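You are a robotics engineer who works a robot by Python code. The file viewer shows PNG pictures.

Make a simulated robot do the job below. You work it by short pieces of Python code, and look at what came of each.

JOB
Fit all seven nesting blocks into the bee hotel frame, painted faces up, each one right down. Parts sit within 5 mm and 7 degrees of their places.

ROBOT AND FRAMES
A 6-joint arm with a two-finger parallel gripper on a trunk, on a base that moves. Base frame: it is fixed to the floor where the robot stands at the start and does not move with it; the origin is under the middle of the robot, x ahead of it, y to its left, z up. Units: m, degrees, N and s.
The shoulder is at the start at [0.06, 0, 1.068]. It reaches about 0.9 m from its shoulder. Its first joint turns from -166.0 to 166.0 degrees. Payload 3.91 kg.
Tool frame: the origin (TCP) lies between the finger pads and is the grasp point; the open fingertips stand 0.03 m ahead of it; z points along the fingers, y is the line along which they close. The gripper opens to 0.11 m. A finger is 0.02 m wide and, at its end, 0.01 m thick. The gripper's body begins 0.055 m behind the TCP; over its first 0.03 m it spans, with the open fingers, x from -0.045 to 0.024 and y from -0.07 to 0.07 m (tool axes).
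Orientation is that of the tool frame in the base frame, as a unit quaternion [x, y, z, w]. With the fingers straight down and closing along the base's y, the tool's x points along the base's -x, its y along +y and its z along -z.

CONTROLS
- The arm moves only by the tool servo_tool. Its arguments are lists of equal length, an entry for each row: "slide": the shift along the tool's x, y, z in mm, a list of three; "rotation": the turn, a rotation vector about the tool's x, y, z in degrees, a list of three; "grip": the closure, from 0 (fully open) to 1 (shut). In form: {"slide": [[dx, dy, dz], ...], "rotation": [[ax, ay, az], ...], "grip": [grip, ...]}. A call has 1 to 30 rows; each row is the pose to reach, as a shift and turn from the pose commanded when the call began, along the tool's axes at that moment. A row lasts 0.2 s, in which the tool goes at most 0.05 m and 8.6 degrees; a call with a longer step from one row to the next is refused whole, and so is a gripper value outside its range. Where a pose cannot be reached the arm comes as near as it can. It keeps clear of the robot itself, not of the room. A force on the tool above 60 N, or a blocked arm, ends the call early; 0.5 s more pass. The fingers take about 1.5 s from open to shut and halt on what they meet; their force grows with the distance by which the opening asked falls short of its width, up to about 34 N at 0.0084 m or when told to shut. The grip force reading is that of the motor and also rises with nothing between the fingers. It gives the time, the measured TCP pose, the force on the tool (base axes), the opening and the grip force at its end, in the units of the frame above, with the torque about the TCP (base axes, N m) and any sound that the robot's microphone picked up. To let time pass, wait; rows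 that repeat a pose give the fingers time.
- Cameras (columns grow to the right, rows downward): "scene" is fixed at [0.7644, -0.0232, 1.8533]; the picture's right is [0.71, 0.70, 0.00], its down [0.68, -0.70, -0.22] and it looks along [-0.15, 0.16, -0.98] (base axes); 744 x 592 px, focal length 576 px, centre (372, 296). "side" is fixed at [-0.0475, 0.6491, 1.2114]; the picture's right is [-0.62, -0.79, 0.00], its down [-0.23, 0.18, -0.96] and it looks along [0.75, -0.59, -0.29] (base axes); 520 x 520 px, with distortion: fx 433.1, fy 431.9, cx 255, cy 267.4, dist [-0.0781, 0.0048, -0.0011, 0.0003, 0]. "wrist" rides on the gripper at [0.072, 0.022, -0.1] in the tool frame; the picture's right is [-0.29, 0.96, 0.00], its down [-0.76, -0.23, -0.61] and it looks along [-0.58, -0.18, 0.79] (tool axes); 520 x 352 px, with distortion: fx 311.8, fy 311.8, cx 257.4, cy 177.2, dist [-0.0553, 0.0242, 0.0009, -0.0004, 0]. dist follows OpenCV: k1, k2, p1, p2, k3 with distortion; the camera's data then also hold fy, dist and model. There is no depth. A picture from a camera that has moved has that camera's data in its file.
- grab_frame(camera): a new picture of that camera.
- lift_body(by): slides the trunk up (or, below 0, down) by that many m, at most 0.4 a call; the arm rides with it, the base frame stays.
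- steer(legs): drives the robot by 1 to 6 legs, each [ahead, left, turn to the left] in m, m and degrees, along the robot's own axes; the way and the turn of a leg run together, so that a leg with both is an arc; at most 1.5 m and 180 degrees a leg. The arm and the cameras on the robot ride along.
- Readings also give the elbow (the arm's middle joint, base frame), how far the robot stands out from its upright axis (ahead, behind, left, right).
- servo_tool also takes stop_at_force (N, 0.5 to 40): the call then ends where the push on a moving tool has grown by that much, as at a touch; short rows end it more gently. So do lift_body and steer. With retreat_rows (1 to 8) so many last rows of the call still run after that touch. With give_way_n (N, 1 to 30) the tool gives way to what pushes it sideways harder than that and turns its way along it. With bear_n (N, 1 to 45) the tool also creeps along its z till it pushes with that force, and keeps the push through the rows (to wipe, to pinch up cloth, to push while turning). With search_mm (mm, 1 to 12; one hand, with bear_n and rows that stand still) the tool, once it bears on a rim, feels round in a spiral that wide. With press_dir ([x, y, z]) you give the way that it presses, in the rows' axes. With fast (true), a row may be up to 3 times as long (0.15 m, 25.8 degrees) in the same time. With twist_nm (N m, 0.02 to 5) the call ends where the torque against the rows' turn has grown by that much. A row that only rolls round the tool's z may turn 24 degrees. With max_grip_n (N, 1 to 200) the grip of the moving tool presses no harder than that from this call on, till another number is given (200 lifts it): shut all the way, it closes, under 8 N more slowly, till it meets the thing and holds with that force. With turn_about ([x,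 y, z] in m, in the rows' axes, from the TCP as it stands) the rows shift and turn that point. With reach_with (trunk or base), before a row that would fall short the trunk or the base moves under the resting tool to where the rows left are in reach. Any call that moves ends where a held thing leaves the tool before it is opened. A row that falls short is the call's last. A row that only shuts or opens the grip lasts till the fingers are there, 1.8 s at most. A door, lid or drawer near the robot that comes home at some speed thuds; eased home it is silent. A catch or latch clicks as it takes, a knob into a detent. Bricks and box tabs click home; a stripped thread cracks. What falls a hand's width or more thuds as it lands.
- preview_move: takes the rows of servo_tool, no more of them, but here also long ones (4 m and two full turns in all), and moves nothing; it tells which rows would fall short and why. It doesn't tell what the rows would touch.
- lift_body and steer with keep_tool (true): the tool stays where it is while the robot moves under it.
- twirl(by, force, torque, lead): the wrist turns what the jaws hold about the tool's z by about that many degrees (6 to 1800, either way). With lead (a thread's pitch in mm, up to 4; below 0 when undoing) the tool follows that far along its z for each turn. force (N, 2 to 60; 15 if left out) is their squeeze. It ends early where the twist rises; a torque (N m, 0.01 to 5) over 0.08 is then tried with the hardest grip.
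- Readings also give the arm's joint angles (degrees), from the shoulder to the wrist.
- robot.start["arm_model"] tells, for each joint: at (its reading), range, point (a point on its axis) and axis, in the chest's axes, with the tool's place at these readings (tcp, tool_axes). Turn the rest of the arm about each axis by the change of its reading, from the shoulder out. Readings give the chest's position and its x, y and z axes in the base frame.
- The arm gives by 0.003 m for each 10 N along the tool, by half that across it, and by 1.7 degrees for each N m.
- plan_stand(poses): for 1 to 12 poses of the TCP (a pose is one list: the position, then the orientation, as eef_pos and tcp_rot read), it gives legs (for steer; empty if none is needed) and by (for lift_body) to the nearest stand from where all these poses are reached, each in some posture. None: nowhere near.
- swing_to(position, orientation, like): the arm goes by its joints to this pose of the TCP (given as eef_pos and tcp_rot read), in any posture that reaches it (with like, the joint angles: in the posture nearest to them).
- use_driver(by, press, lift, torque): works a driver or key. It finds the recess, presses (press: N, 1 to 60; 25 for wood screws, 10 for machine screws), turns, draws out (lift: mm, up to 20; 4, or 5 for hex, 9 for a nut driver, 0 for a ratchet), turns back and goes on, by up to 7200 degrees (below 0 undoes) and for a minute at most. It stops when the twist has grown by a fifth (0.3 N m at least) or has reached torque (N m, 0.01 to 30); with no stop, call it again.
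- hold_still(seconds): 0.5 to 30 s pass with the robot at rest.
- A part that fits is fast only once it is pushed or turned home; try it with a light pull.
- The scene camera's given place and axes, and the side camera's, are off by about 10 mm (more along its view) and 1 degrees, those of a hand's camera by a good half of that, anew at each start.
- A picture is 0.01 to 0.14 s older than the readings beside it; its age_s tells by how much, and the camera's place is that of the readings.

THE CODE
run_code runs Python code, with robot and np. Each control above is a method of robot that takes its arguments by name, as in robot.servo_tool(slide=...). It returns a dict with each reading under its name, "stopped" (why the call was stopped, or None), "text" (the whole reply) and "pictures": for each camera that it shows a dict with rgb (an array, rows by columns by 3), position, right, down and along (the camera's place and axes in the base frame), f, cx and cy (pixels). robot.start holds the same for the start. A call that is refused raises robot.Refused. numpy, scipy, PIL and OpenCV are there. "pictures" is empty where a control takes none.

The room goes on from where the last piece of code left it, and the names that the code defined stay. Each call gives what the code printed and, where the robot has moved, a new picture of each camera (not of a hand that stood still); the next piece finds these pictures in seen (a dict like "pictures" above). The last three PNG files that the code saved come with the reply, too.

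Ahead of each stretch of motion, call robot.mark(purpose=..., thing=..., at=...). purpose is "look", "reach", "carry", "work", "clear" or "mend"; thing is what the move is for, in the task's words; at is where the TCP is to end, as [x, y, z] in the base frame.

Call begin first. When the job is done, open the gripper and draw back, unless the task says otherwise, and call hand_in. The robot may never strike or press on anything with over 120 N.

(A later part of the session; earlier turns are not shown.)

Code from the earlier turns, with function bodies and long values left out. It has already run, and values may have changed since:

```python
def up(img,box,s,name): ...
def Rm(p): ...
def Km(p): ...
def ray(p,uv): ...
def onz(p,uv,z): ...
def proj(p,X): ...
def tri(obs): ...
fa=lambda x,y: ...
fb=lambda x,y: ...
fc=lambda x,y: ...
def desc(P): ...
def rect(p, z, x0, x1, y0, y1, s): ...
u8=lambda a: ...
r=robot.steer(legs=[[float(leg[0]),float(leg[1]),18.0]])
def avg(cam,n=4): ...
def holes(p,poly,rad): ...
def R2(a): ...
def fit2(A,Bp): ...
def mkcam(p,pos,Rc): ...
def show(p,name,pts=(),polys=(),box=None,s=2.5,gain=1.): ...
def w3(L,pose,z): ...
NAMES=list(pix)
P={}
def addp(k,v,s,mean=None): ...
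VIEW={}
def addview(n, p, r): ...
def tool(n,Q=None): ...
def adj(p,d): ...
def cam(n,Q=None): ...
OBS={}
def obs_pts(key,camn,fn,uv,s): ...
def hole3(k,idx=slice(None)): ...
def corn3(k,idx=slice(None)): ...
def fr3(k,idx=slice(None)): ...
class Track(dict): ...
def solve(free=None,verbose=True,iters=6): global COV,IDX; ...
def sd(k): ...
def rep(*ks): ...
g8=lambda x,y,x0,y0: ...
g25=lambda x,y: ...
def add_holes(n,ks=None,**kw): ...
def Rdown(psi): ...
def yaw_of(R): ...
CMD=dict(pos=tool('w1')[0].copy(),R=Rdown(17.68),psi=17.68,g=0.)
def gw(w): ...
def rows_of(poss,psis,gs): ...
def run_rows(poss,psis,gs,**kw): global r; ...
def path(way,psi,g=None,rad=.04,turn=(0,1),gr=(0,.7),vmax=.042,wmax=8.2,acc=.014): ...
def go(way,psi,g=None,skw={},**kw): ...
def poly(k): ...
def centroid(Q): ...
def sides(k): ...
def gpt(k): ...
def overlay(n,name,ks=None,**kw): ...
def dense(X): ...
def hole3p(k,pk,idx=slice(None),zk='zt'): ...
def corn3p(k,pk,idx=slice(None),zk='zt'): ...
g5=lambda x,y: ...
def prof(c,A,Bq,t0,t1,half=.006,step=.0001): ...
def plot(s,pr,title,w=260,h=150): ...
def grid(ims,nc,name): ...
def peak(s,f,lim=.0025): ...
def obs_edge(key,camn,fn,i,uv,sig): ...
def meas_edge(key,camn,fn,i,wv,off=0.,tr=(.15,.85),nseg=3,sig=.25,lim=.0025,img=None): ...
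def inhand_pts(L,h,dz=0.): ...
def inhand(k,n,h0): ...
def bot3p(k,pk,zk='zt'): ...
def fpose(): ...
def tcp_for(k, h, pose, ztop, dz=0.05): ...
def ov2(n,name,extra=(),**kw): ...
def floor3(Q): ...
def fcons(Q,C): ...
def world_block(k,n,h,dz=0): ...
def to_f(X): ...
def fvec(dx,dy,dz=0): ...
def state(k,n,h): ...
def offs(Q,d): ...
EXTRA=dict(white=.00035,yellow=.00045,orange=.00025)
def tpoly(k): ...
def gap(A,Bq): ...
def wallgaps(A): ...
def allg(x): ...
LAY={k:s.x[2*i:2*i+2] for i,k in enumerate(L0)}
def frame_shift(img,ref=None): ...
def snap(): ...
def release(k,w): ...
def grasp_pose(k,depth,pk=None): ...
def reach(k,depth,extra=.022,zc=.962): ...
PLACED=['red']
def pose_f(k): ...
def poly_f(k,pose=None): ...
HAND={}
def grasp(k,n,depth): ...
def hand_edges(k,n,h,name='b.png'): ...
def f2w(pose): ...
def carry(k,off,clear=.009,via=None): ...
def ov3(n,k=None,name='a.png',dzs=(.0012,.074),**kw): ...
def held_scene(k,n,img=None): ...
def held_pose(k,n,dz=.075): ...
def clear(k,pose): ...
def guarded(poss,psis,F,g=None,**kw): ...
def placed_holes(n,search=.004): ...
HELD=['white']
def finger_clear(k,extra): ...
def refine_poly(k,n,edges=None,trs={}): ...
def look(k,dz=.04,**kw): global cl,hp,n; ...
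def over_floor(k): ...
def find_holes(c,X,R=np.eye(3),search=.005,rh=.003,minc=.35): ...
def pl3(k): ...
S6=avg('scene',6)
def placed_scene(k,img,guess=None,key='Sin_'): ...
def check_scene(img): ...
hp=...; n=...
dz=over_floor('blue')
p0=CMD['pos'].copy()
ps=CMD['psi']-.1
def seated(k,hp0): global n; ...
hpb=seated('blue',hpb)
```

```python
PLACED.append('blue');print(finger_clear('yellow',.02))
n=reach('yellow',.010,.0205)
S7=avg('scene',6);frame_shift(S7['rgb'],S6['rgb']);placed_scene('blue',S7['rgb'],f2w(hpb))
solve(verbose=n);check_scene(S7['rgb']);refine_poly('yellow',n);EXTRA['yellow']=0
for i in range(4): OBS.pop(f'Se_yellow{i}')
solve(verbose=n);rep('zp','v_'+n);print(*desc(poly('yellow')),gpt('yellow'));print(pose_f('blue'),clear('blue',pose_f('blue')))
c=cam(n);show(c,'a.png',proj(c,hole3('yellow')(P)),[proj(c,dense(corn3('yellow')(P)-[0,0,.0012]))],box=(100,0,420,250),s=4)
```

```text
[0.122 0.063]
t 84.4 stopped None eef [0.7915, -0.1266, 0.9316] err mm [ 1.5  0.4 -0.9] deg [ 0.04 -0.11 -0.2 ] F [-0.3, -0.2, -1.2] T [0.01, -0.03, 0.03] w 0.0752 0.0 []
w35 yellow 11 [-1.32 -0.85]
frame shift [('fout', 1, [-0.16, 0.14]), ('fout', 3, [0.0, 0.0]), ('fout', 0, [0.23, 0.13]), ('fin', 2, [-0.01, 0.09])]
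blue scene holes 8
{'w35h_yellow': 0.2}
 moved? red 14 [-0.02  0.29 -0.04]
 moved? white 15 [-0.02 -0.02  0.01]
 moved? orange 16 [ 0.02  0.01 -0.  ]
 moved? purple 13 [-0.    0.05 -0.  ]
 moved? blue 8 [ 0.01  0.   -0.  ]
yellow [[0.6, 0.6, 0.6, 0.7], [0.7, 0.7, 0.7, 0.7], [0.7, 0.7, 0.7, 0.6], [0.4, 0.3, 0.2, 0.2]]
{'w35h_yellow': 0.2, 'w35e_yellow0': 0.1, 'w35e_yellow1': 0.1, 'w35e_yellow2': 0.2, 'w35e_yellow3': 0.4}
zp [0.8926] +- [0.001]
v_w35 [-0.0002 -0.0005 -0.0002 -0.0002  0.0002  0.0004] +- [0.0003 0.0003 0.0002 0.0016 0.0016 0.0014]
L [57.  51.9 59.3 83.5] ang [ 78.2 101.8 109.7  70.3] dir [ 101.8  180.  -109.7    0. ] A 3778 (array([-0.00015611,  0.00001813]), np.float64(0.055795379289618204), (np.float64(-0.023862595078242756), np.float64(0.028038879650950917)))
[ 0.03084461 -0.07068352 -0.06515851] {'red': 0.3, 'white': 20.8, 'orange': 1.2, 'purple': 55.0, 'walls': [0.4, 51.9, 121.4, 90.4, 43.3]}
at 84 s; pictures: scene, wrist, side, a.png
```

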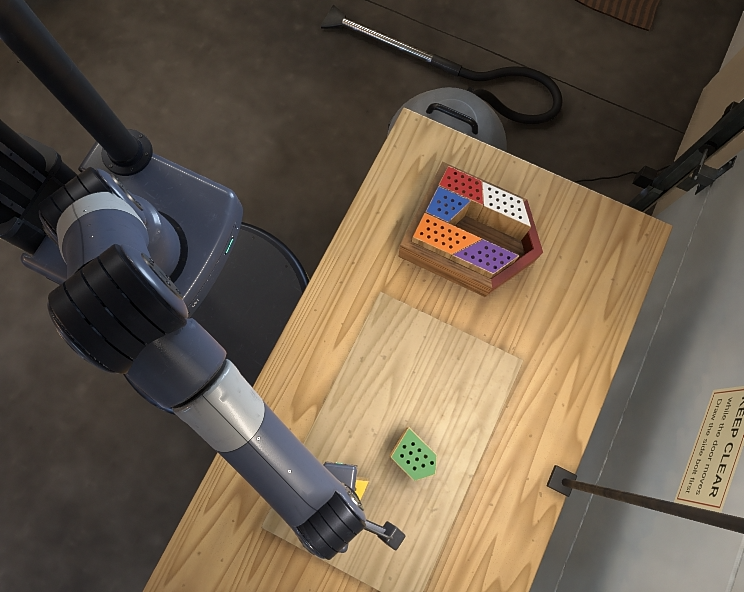

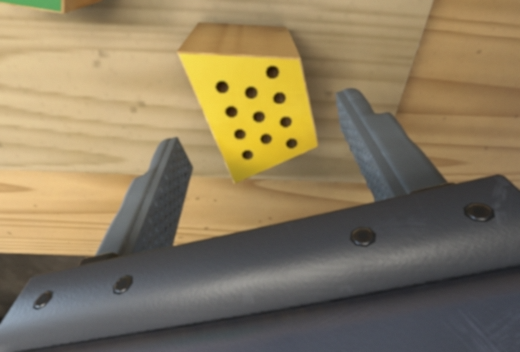

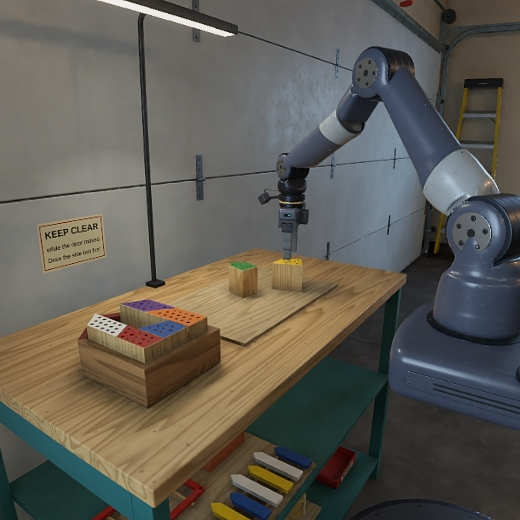

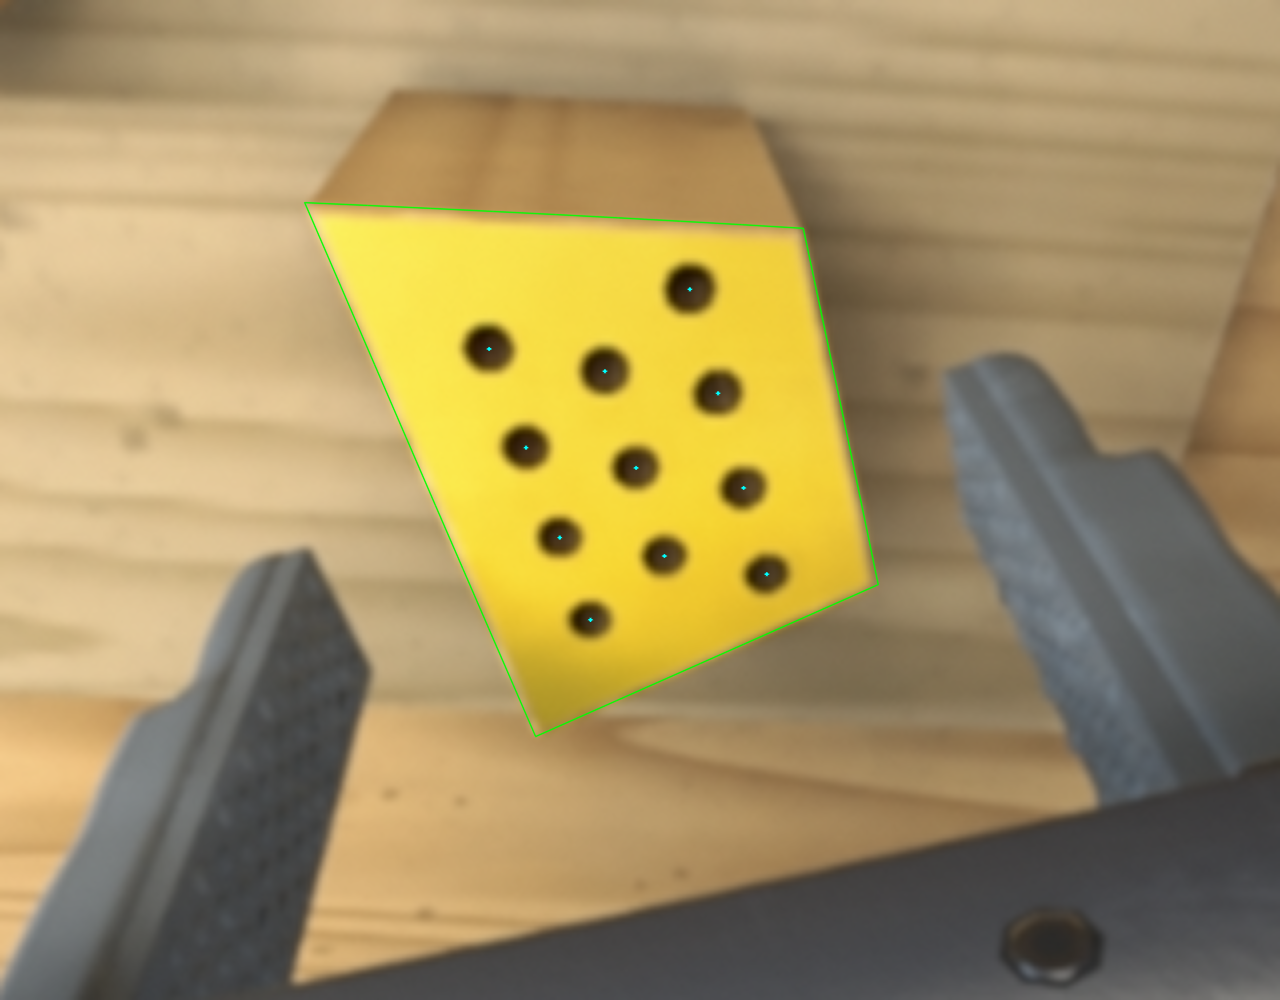

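```python
solve_all=solve
def solve(free=None,verbose=True,iters=6):
    if free is None: free=['v_'+list(VIEW)[-1]]+[k for k in P if k.startswith('in_')]+[a+k for k in NAMES if k not in PLACED for a in('pose_','poly_')]
    return solve_all(free,verbose,iters)
def renew(k,img):
    for o in [o for o in OBS if o.endswith('in_'+k)]: OBS.pop(o)
    placed_scene(k,img)
renew('red',S7['rgb']);solve(verbose='Sin')
n0,h0=grasp('yellow',n,.0095)
if 'yellow' in HAND and .05<r['width']<.06:
    HELD[0]='yellow';print(clear('yellow',np.r_[LAY['yellow']+[.005,-.0007],0]))
    n=carry('yellow',(5,-.7),clear=.006);placed_holes(n);held_scene('yellow',n);solve(verbose=n);state('yellow',n,HAND['yellow']);hp=held_pose('yellow',n);cl=clear('yellow',hp);print(hp,cl);ov3(n,'yellow',box=(60,0,460,260),s=3.2)
```

```text
red scene holes 14
{'Sin_white': 0.6, 'Sin_orange': 0.6, 'Sin_purple': 0.5, 'Sin_blue': 0.5, 'Sin_red': 0.6}
t 85.5 stopped None eef [0.7891, -0.1277, 0.8995] err mm [-1.1 -0.3 -1.6] deg [ 0.11  0.04 -0.3 ] F [-0.3, -0.2, 0.4] T [-0.01, -0.01, 0.0] w 0.0752 0.0 []
yellow w36 in hand 11 [ 0.3   0.64 19.97] [-0.08 -0.07 -0.1 ] rms 0.14 mid y [ 0.45  0.66 19.97]
t 87.0 stopped None eef [0.7894, -0.128, 0.9] err mm [-0.8 -0.6 -1.1] deg [0.07 0.15 0.1 ] F [-0.2, 0.9, 2.3] T [0.02, -0.01, -0.02] w 0.0545 33.8 []
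yellow w37 in hand 11 [-0.12  0.2  19.9 ] [-0.05  0.09 -0.05] rms 0.1 mid y [ 0.04  0.22 19.9 ]
{'red': 0.8, 'white': 0.5, 'orange': 0.7, 'purple': 1.0, 'blue': 5.3, 'walls': [50.8, 51.4, 42.9, 45.7, 43.7]}
t 92.7 stopped None eef [0.6453, 0.3753, 0.991] err mm [-0.6  2.4 -2. ] deg [0.   0.   0.26] F [-0.2, 0.3, -1.7] T [0.01, 0.03, 0.01] w 0.0545 34.1 []
yellow w38 in hand 11 [-0.08  0.17 19.84] [ 0.01  0.16 -0.03] rms 0.16 mid y [ 0.07  0.19 19.84]
w38 red 3 [-1.25  0.2 ]
w38 white 6 [-0.77 -0.2 ]
w38 orange 9 [-0.87  1.87]
w38 purple 2 [-0.11  1.19]
{'w38in_red': 0.3, 'w38in_white': 0.4, 'w38in_orange': 0.4, 'w38in_purple': 0.4}
 at rim level [[134.1, -97.9], [122.7, -42.1], [70.8, -41.8], [50.6, -97.5]] 
 bottom [[133.9, -97.9], [122.6, -42.1], [70.7, -41.8], [50.4, -97.5]] over floor [79.1 79.1 79.2 79.3] yaw -0.26
 true-cmd [-1.4  2.7 -2.2] [ 0.01 -0.01 -0.25]
[ 0.09438369 -0.06985952 -0.26490261] {'red': -2.1, 'white': -2.4, 'orange': 3.5, 'purple': 3.7, 'blue': 3.7, 'walls': [50.0, 54.1, 44.9, 44.4, 40.7]}
at 93 s; pictures: scene, wrist, side, a.png
```

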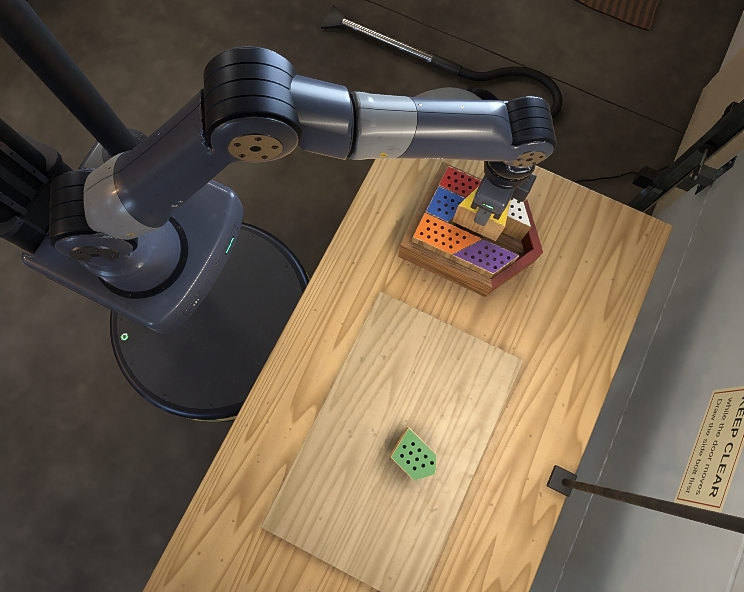

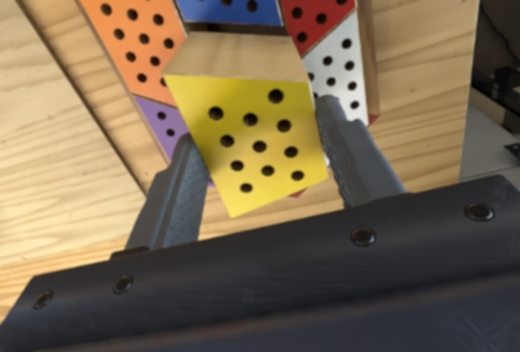

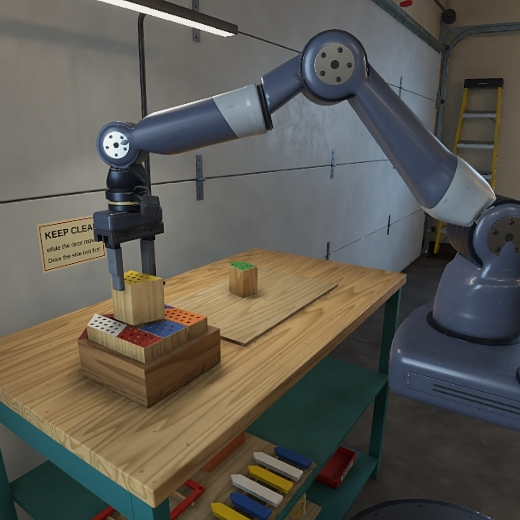

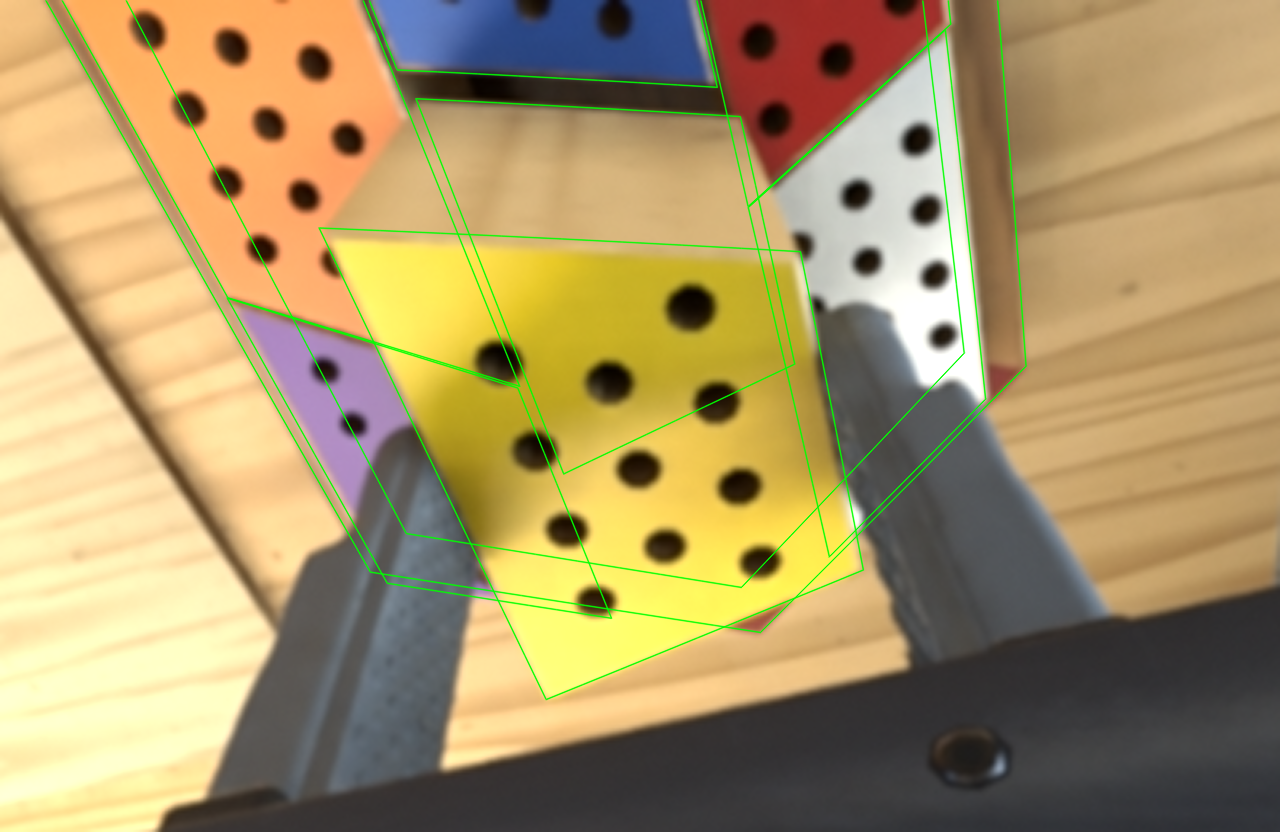

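```python
def side_err(cl): return (min(cl['red'],cl['white'])-min(cl['orange'],cl['purple']))/2
p0=CMD['pos'].copy();ps=CMD['psi']-hp[2]-.05
run_rows([p0+fvec(-.3,side_err(cl),-.7)],[ps],[1])
look('yellow',.075,dzs=(.0012,.074),name='b.png');dz=over_floor('yellow');dy=side_err(cl);print(dz,dy)
if abs(dy)<1.1 and abs(hp[2])<.6:
    p0=CMD['pos'].copy();ps=CMD['psi']-(hp[2]+.05)*.8
    guarded([p0+fvec(0,dy,-1),p0+fvec(0,dy,-8),p0+fvec(-.7,dy,-35),p0+fvec(-2,dy,-dz+19)],ps,7)
    look('yellow',.05);print(over_floor('yellow'),np.array(r['force'][:2])@R2(fpose()[2]))
```

```text
t 94.0 stopped None eef [0.6457, 0.3703, 0.9908] err mm [-0.9  0.3 -1.5] deg [ 0.    0.   -0.18] F [-0.1, -0.7, -0.6] T [-0.03, 0.02, -0.02] w 0.0545 33.4 []
yellow w39 in hand 11 [-0.06  0.18 19.82] [ 0.    0.16 -0.02] rms 0.21 mid y [ 0.09  0.19 19.82]
w39 red 3 [ 0.01 -1.32]
w39 white 7 [ 0.02 -1.15]
w39 orange 8 [-0.21 -1.29]
w39 purple 2 [-0.18 -1.17]
{'w39in_red': 0.2, 'w39in_white': 0.3, 'w39in_orange': 0.3, 'w39in_purple': 0.4}
yellow w39 in hand 11 [-0.06  0.18 19.82] [ 0.    0.16 -0.02] rms 0.21 mid y [ 0.09  0.19 19.82]
 at rim level [[134.1, -102.9], [122.4, -47.2], [70.5, -47.2], [50.6, -103.0]] 
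 bottom [[133.9, -103.0], [122.3, -47.2], [70.4, -47.2], [50.4, -103.0]] over floor [79.5 79.4 79.6 79.7] yaw 0.03
 true-cmd [-0.5  0.6 -1.2] [-0.07 -0.02 -0.16]
[ 0.09422681 -0.07514589  0.02916083] {'red': 3.3, 'white': 2.9, 'orange': -1.7, 'purple': -1.4, 'blue': 5.3, 'walls': [50.0, 49.0, 42.5, 47.8, 46.1]}
78.61540366515352 2.3
at 94 s; pictures: scene, wrist, side, b.png
```

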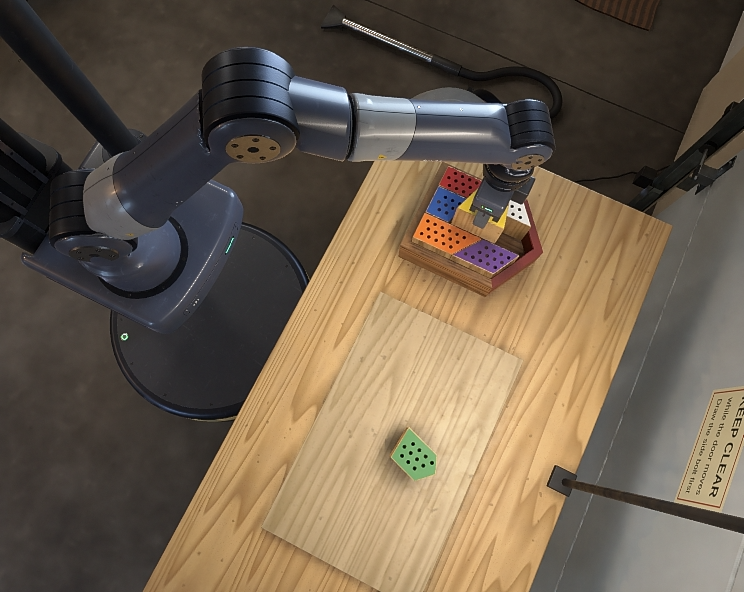

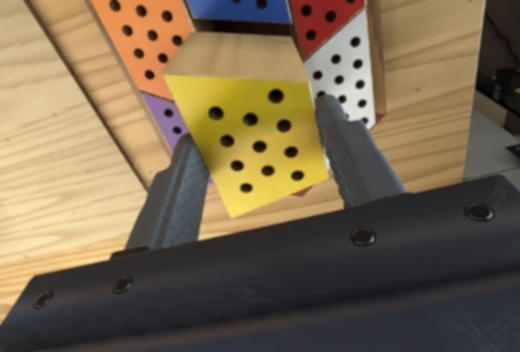

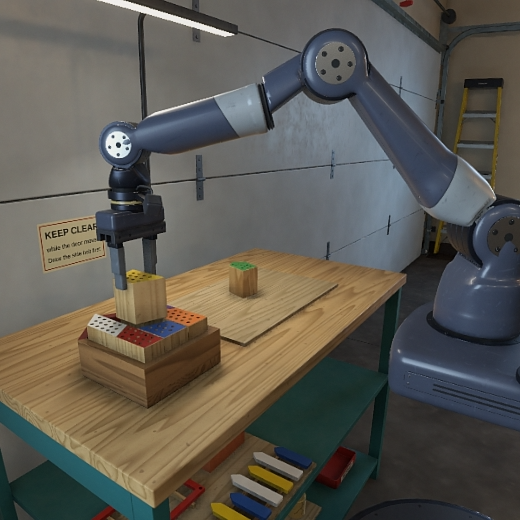

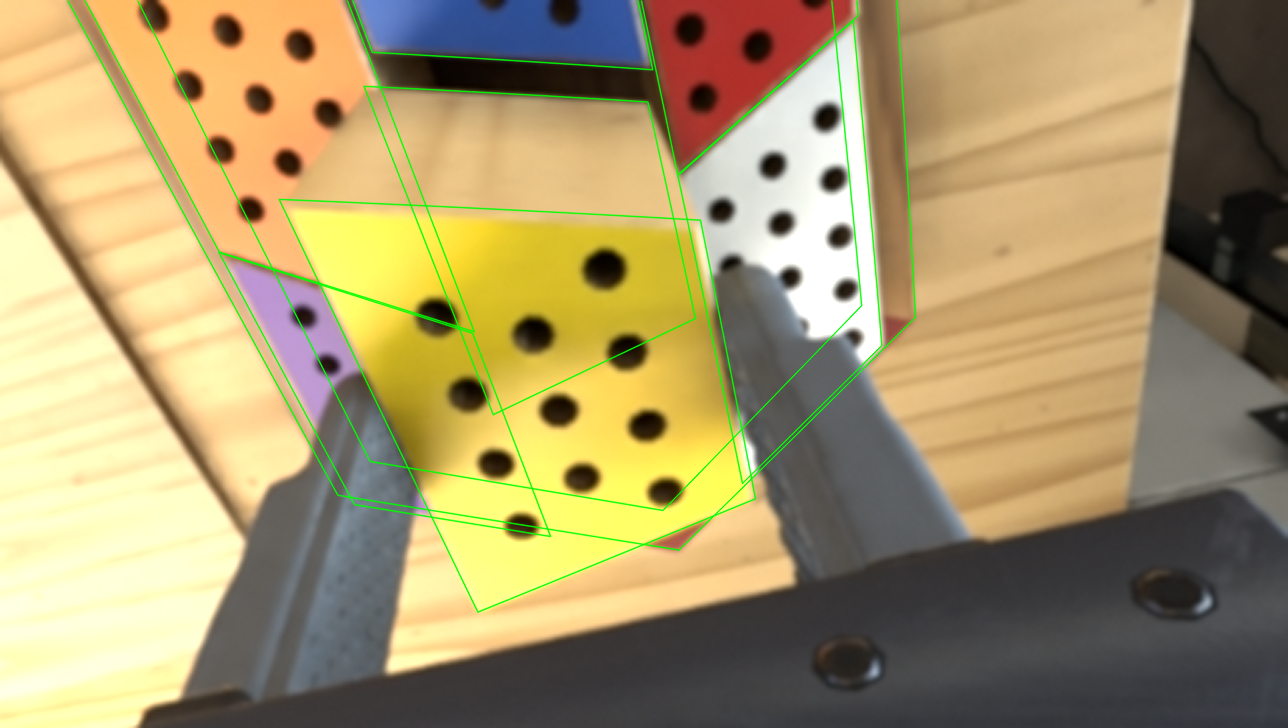

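```python
look('yellow',.075,dzs=(.0012,.074),name='b.png');print(over_floor('yellow'),side_err(cl))
for nn in list(VIEW)[-12:]: print(nn,VIEW[nn]['r']['clock'],VIEW[nn]['r']['joint angles'],VIEW[nn]['r']['chest position'],VIEW[nn]['r']['chest axes'][0],VIEW[nn]['r']['chest axes'][2],VIEW[nn]['p']['position'])
```

```text
yellow w40 in hand 11 [-0.07  0.18 19.82] [ 0.02  0.15 -0.02] rms 0.21 mid y [ 0.09  0.19 19.82]
w40 red 3 [-0.01 -1.33]
w40 white 7 [ 0.01 -1.15]
w40 orange 8 [-0.22 -1.3 ]
w40 purple 2 [-0.18 -1.15]
{'w40in_red': 0.2, 'w40in_white': 0.2, 'w40in_orange': 0.3, 'w40in_purple': 0.3}
yellow w40 in hand 11 [-0.07  0.18 19.82] [ 0.02  0.15 -0.02] rms 0.21 mid y [ 0.09  0.19 19.82]
 at rim level [[134.1, -103.0], [122.4, -47.2], [70.5, -47.2], [50.6, -103.0]] 
 bottom [[133.9, -103.0], [122.3, -47.2], [70.4, -47.3], [50.4, -103.1]] over floor [79.5 79.4 79.6 79.7] yaw 0.02
 true-cmd [-0.5  0.6 -1.2] [-0.07 -0.01 -0.17]
[ 0.09424153 -0.07516536  0.02437157] {'red': 3.3, 'white': 2.9, 'orange': -1.7, 'purple': -1.4, 'blue': 5.3, 'walls': [50.0, 49.0, 42.4, 47.8, 46.1]}
78.60964529864334 2.3
w29 68.6 [-6.1, 69.0, 0.0, 37.1, -0.3, 74.1, 91.5] [0.2024, -0.0963, 1.0688] [0.9528, 0.3035, -0.0014] [0.0011, 0.001, 1.0] [0.8411 0.2563 0.9977]
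w30 70.2 [-6.1, 68.7, 0.0, 37.6, -0.2, 73.6, 91.4] [0.2024, -0.0964, 1.0688] [0.9528, 0.3035, -0.0014] [0.0011, 0.001, 1.0] [0.8387 0.2555 0.998 ]
w31 73.8 [-35.3, 45.6, 0.0, 65.3, -0.1, 69.1, 35.5] [0.2017, -0.0959, 1.0688] [0.9529, 0.3034, -0.0009] [0.0005, 0.0015, 1.0] [0.5116 0.354  1.0905]
w32 76.7 [-35.3, 50.5, 0.0, 68.1, -0.1, 61.5, 35.6] [0.2017, -0.0958, 1.0688] [0.9528, 0.3035, -0.0009] [0.0005, 0.0015, 1.0] [0.5101 0.3553 1.0291]
w33 77.5 [-35.5, 50.4, 0.0, 69.0, -0.1, 60.4, 35.8] [0.2017, -0.0959, 1.0689] [0.9529, 0.3034, -0.0008] [0.0004, 0.0014, 1.0] [0.5066 0.353  1.0253]
w34 78.3 [-35.5, 50.5, 0.0, 68.9, 0.0, 60.5, 35.8] [0.2016, -0.096, 1.0689] [0.9528, 0.3035, -0.0007] [0.0003, 0.0013, 1.0] [0.5063 0.3535 1.0253]
w35 84.4 [22.8, 49.1, 0.0, 70.5, 0.1, 60.4, 137.9] [0.2023, -0.0977, 1.0686] [0.9528, 0.3035, -0.001] [0.0009, 0.0002, 1.0] [ 0.8594 -0.1     1.0315]
w36 85.5 [22.9, 52.0, 0.0, 71.4, 0.1, 56.7, 137.8] [0.2024, -0.0977, 1.0686] [0.9528, 0.3035, -0.001] [0.001, 0.0002, 1.0] [ 0.8594 -0.1015  1.001 ]
w37 87.0 [22.9, 52.1, 0.0, 71.2, 0.1, 56.9, 137.4] [0.2022, -0.0976, 1.0687] [0.9528, 0.3035, -0.0009] [0.0008, 0.0003, 1.0] [ 0.8596 -0.1004  1.0005]
w38 92.7 [-32.0, 53.9, 0.0, 50.0, 0.0, 76.1, 31.9] [0.2026, -0.0971, 1.0687] [0.9528, 0.3035, -0.0011] [0.0006, 0.0015, 1.0] [0.5694 0.3747 1.0905]
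w39 94.0 [-31.6, 53.4, 0.0, 50.9, 0.0, 75.7, 31.7] [0.2026, -0.0972, 1.0687] [0.9528, 0.3035, -0.001] [0.0006, 0.0015, 1.0] [0.5701 0.3702 1.091 ]
w40 94.0 [-31.6, 53.4, 0.0, 50.9, 0.0, 75.7, 31.7] [0.2026, -0.0972, 1.0687] [0.9528, 0.3035, -0.001] [0.0006, 0.0015, 1.0] [0.5701 0.3702 1.091 ]
at 94 s; pictures: b.png
```

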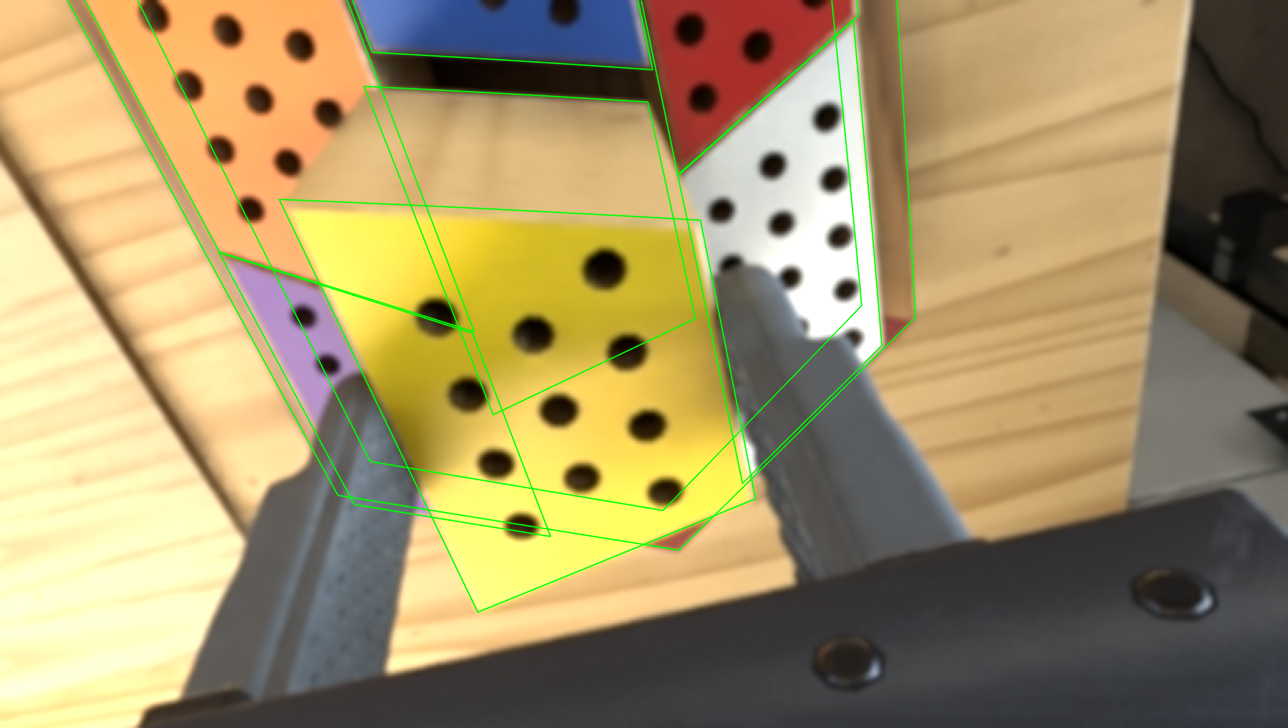

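```python
p0=CMD['pos'].copy();ps=CMD['psi']-.1;dy=2.35;dz=over_floor('yellow')
guarded([p0+fvec(0,dy,-.3),p0+fvec(0,dy,-2),p0+fvec(0,dy,-8),p0+fvec(-.3,dy,-35),p0+fvec(-1.5,dy,-dz+19.5)],ps,7)
look('yellow',.05);print(over_floor('yellow'),np.array(r['force'][:2])@R2(fpose()[2]))
```

```text
t 97.2 stopped None eef [0.6435, 0.3697, 0.9316] err mm [-0.9 -2.1 -1.6] deg [ 0.    0.   -0.08] F [-0.1, -0.8, -1.7] T [0.03, -0.03, 0.0] w 0.0545 33.3 []
yellow w41 in hand 11 [-0.08  0.17 19.84] [ 0.    0.12 -0.01] rms 0.22 mid y [ 0.08  0.19 19.84]
w41 red 5 [-2.08  1.28]
w41 white 5 [-1.88  0.88]
w41 orange 12 [-1.39  1.59]
w41 purple 3 [-1.05  0.61]
w41 blue 3 [-1.88  1.53]
{'w41in_red': 0.4, 'w41in_white': 0.1, 'w41in_orange': 0.7, 'w41in_purple': 0.6, 'w41in_blue': 0.2}
yellow w41 in hand 11 [-0.08  0.17 19.84] [ 0.    0.12 -0.01] rms 0.22 mid y [ 0.08  0.19 19.84]
 at rim level [[131.8, -101.9], [120.2, -46.1], [68.3, -46.1], [48.3, -101.9]] 
 bottom [[131.7, -102.0], [120.1, -46.2], [68.2, -46.2], [48.2, -102.0]] over floor [20.3 20.3 20.3 20.4] yaw -0.01
 true-cmd [-0.9 -0.9 -1.3] [-0.04 -0.08 -0.09]
[ 0.09209695 -0.07405673 -0.01023944] {'red': 2.2, 'white': 1.8, 'orange': -0.6, 'purple': -0.3, 'blue': 3.0, 'walls': [47.9, 50.1, 44.9, 48.8, 45.0]}
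19.418066685103707 [-0.33742164 -0.73222035]
at 97 s; pictures: scene, wrist, side, a.png
```

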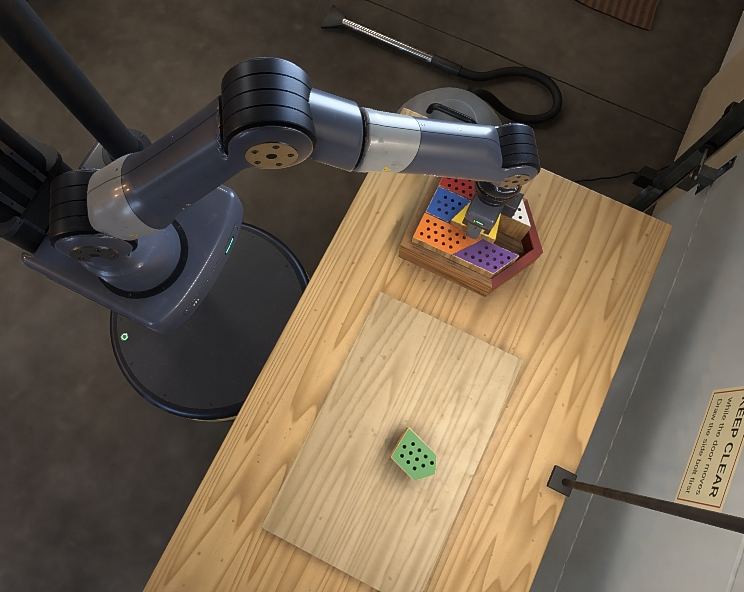

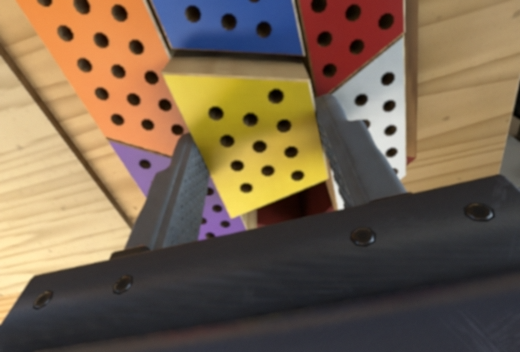

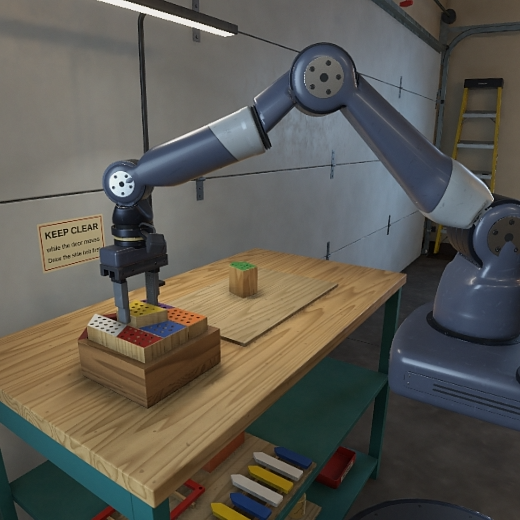

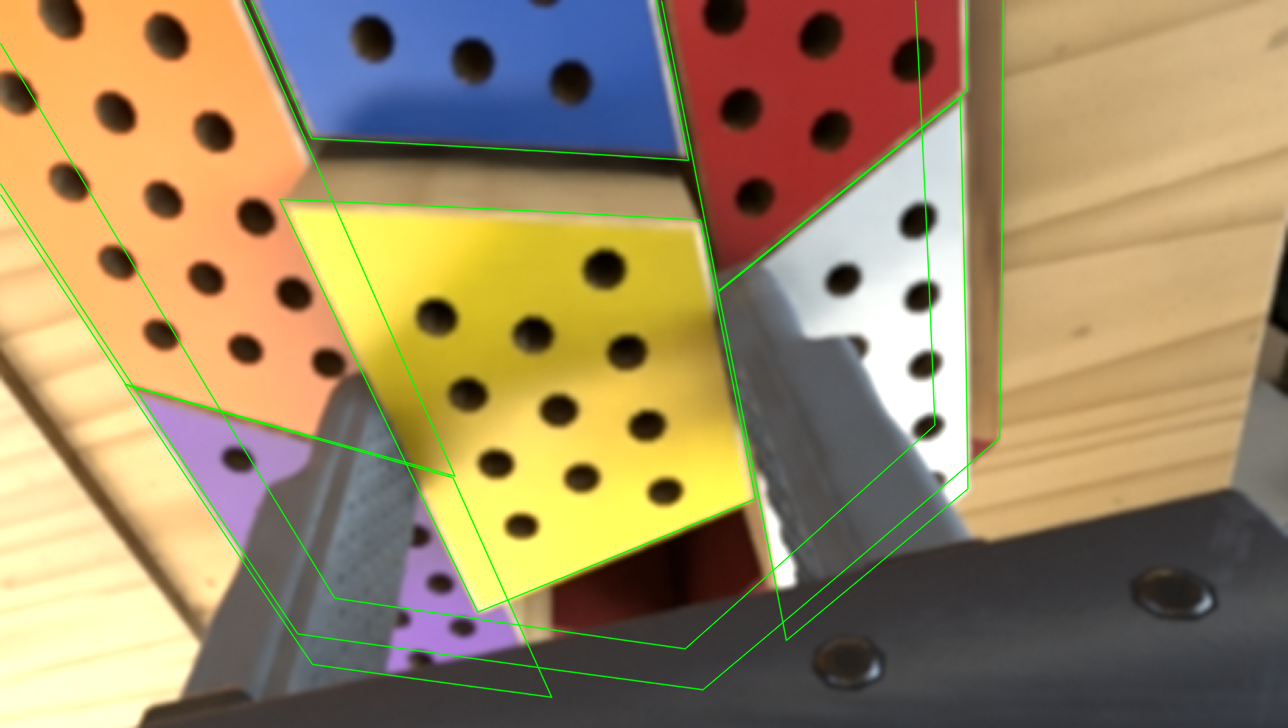

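```python
p0=CMD['pos'].copy();ps=CMD['psi']
guarded([p0+fvec(-2.6,0,-2.8),p0+fvec(-4.9,-.1,-4.7)],ps,7)
look('yellow',.05);print(over_floor('yellow'),np.array(r['force'][:2])@R2(fpose()[2]))
```

```text
t 97.9 stopped None eef [0.6393, 0.3691, 0.9269] err mm [-0.5 -1.1 -1.6] deg [ 0.    0.   -0.19] F [0.4, -1.0, -0.9] T [-0.01, -0.02, 0.01] w 0.0545 33.6 []
yellow w42 in hand 11 [-0.07  0.18 19.83] [-0.01  0.14 -0.02] rms 0.2 mid y [ 0.09  0.2  19.83]
w42 red 6 [-0.19 -0.63]
w42 white 4 [-0.51 -0.93]
w42 orange 13 [ 1.35 -0.97]
w42 purple 3 [ 0.41 -1.58]
w42 blue 3 [ 0.68 -0.77]
{'w42in_red': 0.5, 'w42in_white': 0.2, 'w42in_orange': 0.6, 'w42in_purple': 1.2, 'w42in_blue': 0.4}
yellow w42 in hand 11 [-0.07  0.18 19.83] [-0.01  0.14 -0.02] rms 0.2 mid y [ 0.09  0.2  19.83]
 at rim level [[127.9, -102.0], [116.3, -46.2], [64.4, -46.1], [44.4, -101.9]] 
 bottom [[127.8, -102.0], [116.2, -46.2], [64.3, -46.2], [44.3, -102.0]] over floor [16.8 16.8 16.9 16.9] yaw -0.03
 true-cmd [ 0.  -0.5 -0.1] [-0.05 -0.07 -0.12]
[ 0.08816429 -0.07410231 -0.03191145] {'red': 2.3, 'white': 1.9, 'orange': -0.6, 'purple': -0.4, 'blue': -0.7, 'walls': [43.9, 50.0, 48.3, 51.9, 45.1]}
15.924013804927807 [ 0.07860323 -1.07416085]
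at 98 s; pictures: scene, wrist, side, a.png
```

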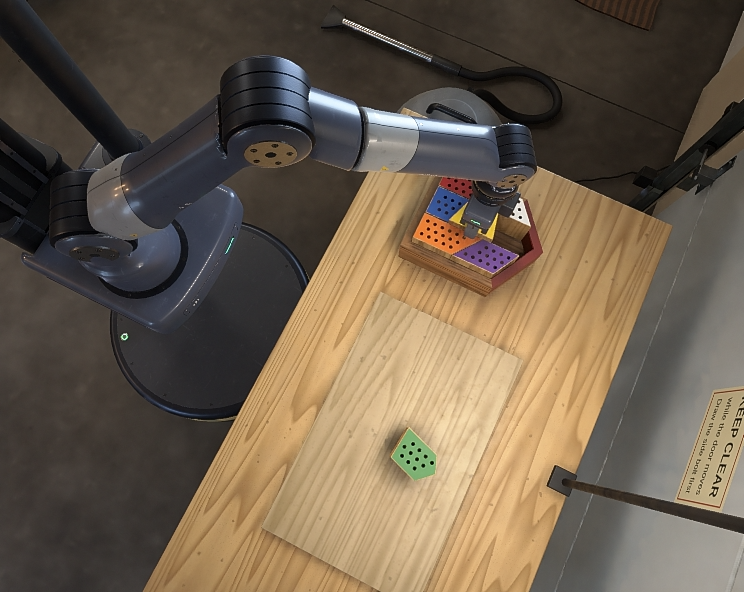

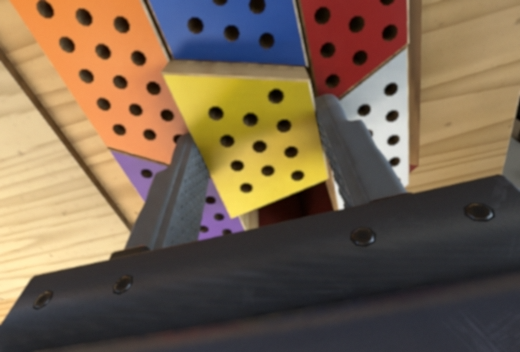

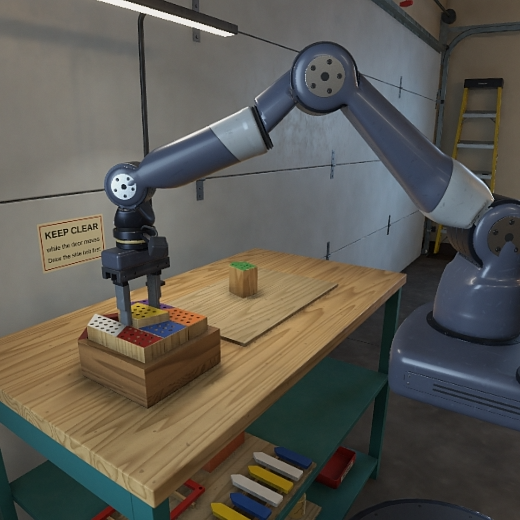

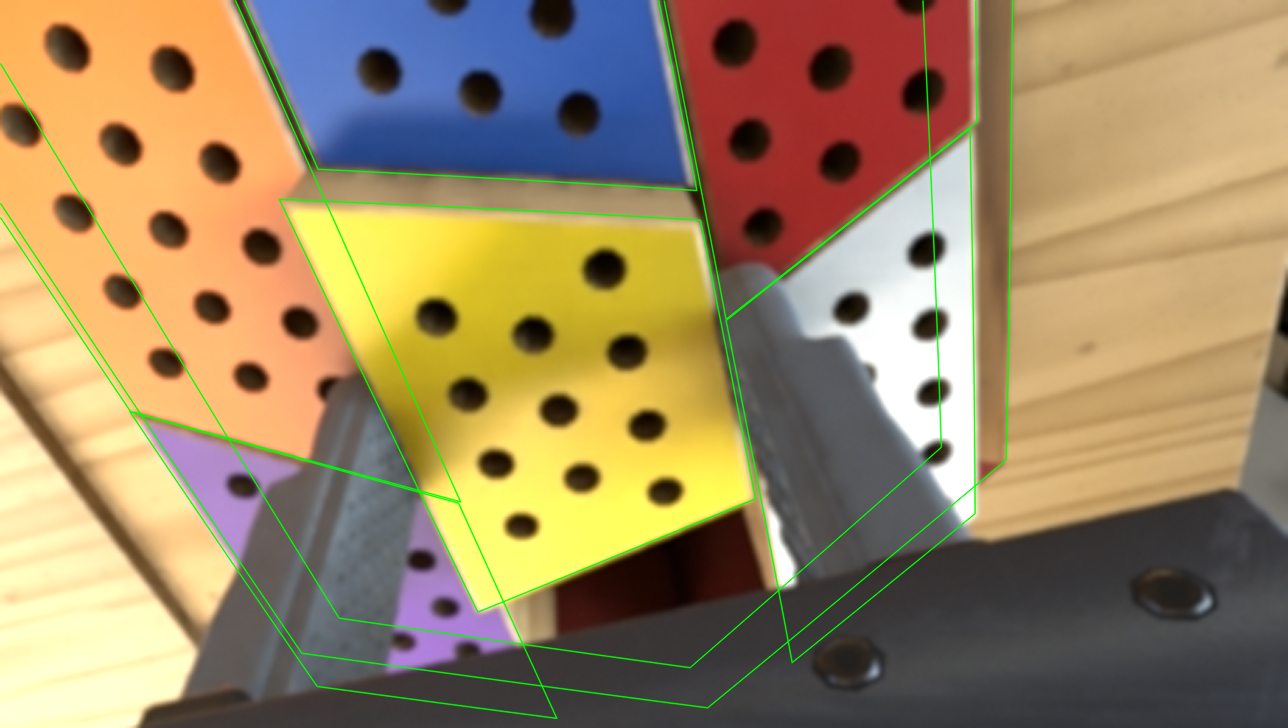

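```python
hpy=hp.copy()
release('yellow',.0755)
hpy=seated('yellow',hpy)
t,R=tool(n);h=inhand('yellow',n,np.r_[(np.r_[f2w(hpy)[:2],P['zp'][0]]-t)@R,0,0,0]);lev=world_block('yellow',n,h)[:,2]-P['zp'][0]
if np.abs(lev).max()<.0012:
    PLACED.append('yellow')
    n=reach('green',.010,.02)
    S8=avg('scene',6);frame_shift(S8['rgb'],S7['rgb']);placed_scene('yellow',S8['rgb'],f2w(hpy));check_scene(S8['rgb'])
    solve(verbose=n);refine_poly('green',n);solve(verbose=n);print(*desc(poly('green')),gpt('green'))
    c=cam(n);show(c,'a.png',proj(c,hole3('green')(P)),[proj(c,dense(corn3('green')(P)-[0,0,.0012]))],box=(100,0,420,250),s=4)
```

```text
t 98.5 stopped None eef [0.6391, 0.3696, 0.927] err mm [-0.7 -0.6 -1.5] deg [-0.11 -0.02 -0.19] F [0.0, 0.4, -0.1] T [0.0, -0.05, 0.0] w 0.0757 0.1 []
w43 red 6 [-0.92  1.54]
w43 white 4 [-0.89  0.87]
w43 orange 14 [-0.26  1.39]
w43 purple 4 [-0.6  0.5]
w43 blue 3 [-0.5   0.02]
{'w43in_red': 0.4, 'w43in_white': 0.8, 'w43in_orange': 0.8, 'w43in_purple': 1.0, 'w43in_blue': 7.4}
yellow w43 in hand 11 [-0.19 -0.29 35.14] [-0.24  0.09 -0.04] rms 0.21 mid y [-0.04 -0.27 35.14]
top vs others mm [-0.1  0.   0.1 -0. ] [ 0.08759132 -0.07400741 -0.01699801] {'red': 2.2, 'white': 1.8, 'orange': -0.5, 'purple': -0.3, 'blue': -1.3, 'walls': [43.4, 50.1, 48.8, 52.3, 45.0]}
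yellow w43 in hand 11 [-0.19 -0.29 35.14] [-0.24  0.09 -0.04] rms 0.21 mid y [-0.04 -0.27 35.14]
t 102.3 stopped None eef [0.8357, -0.0017, 0.9332] err mm [ 0.4 -0.5  0.6] deg [ 0.    0.11 -0.04] F [-0.4, -1.7, -0.3] T [-0.02, 0.0, 0.01] w 0.0757 0.1 []
w44 green 11 [0.81 2.15]
frame shift [('fout', 1, [-0.03, 0.03]), ('fout', 3, [0.0, 0.0]), ('fout', 0, [0.11, -0.01]), ('fin', 2, [0.03, 0.04])]
yellow scene holes 11
 moved? red 14 [ 0.03 -0.02 -0.06]
 moved? white 15 [-0.02 -0.02  0.01]
 moved? orange 16 [ 0.06 -0.12 -0.05]
 moved? purple 13 [ 0.05 -0.08  0.07]
 moved? blue 8 [-0.49  0.2   0.12]
 moved? yellow 11 [-0.02 -0.02 -0.02]
{'w44h_green': 0.4}
green [[-0.3, -0.4, -0.4, -0.5], [-0.4, -0.3, -0.3, -0.3], [-0.4, -0.3, -0.1, -0.2], [-0.4, -0.3, -0.2, -0.1], [-0.1, -0.4, -0.3, -0.2]]
{'w44h_green': 0.5, 'w44e_green0': 0.3, 'w44e_green1': 0.3, 'w44e_green2': 0.3, 'w44e_green3': 0.2, 'w44e_green4': 0.6}
L [56.7 52.9 36.2 30.2 63.6] ang [ 77.6 102.4 118.8 112.6 128.6] dir [ -77.6    0.    61.2  128.6 -180. ] A 3731 (array([-0.00031308, -0.00120878]), np.float64(0.0553968549086481), (np.float64(-0.028020389567277346), np.float64(0.023395765291250002)))
at 102 s; pictures: scene, wrist, side, a.png
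```

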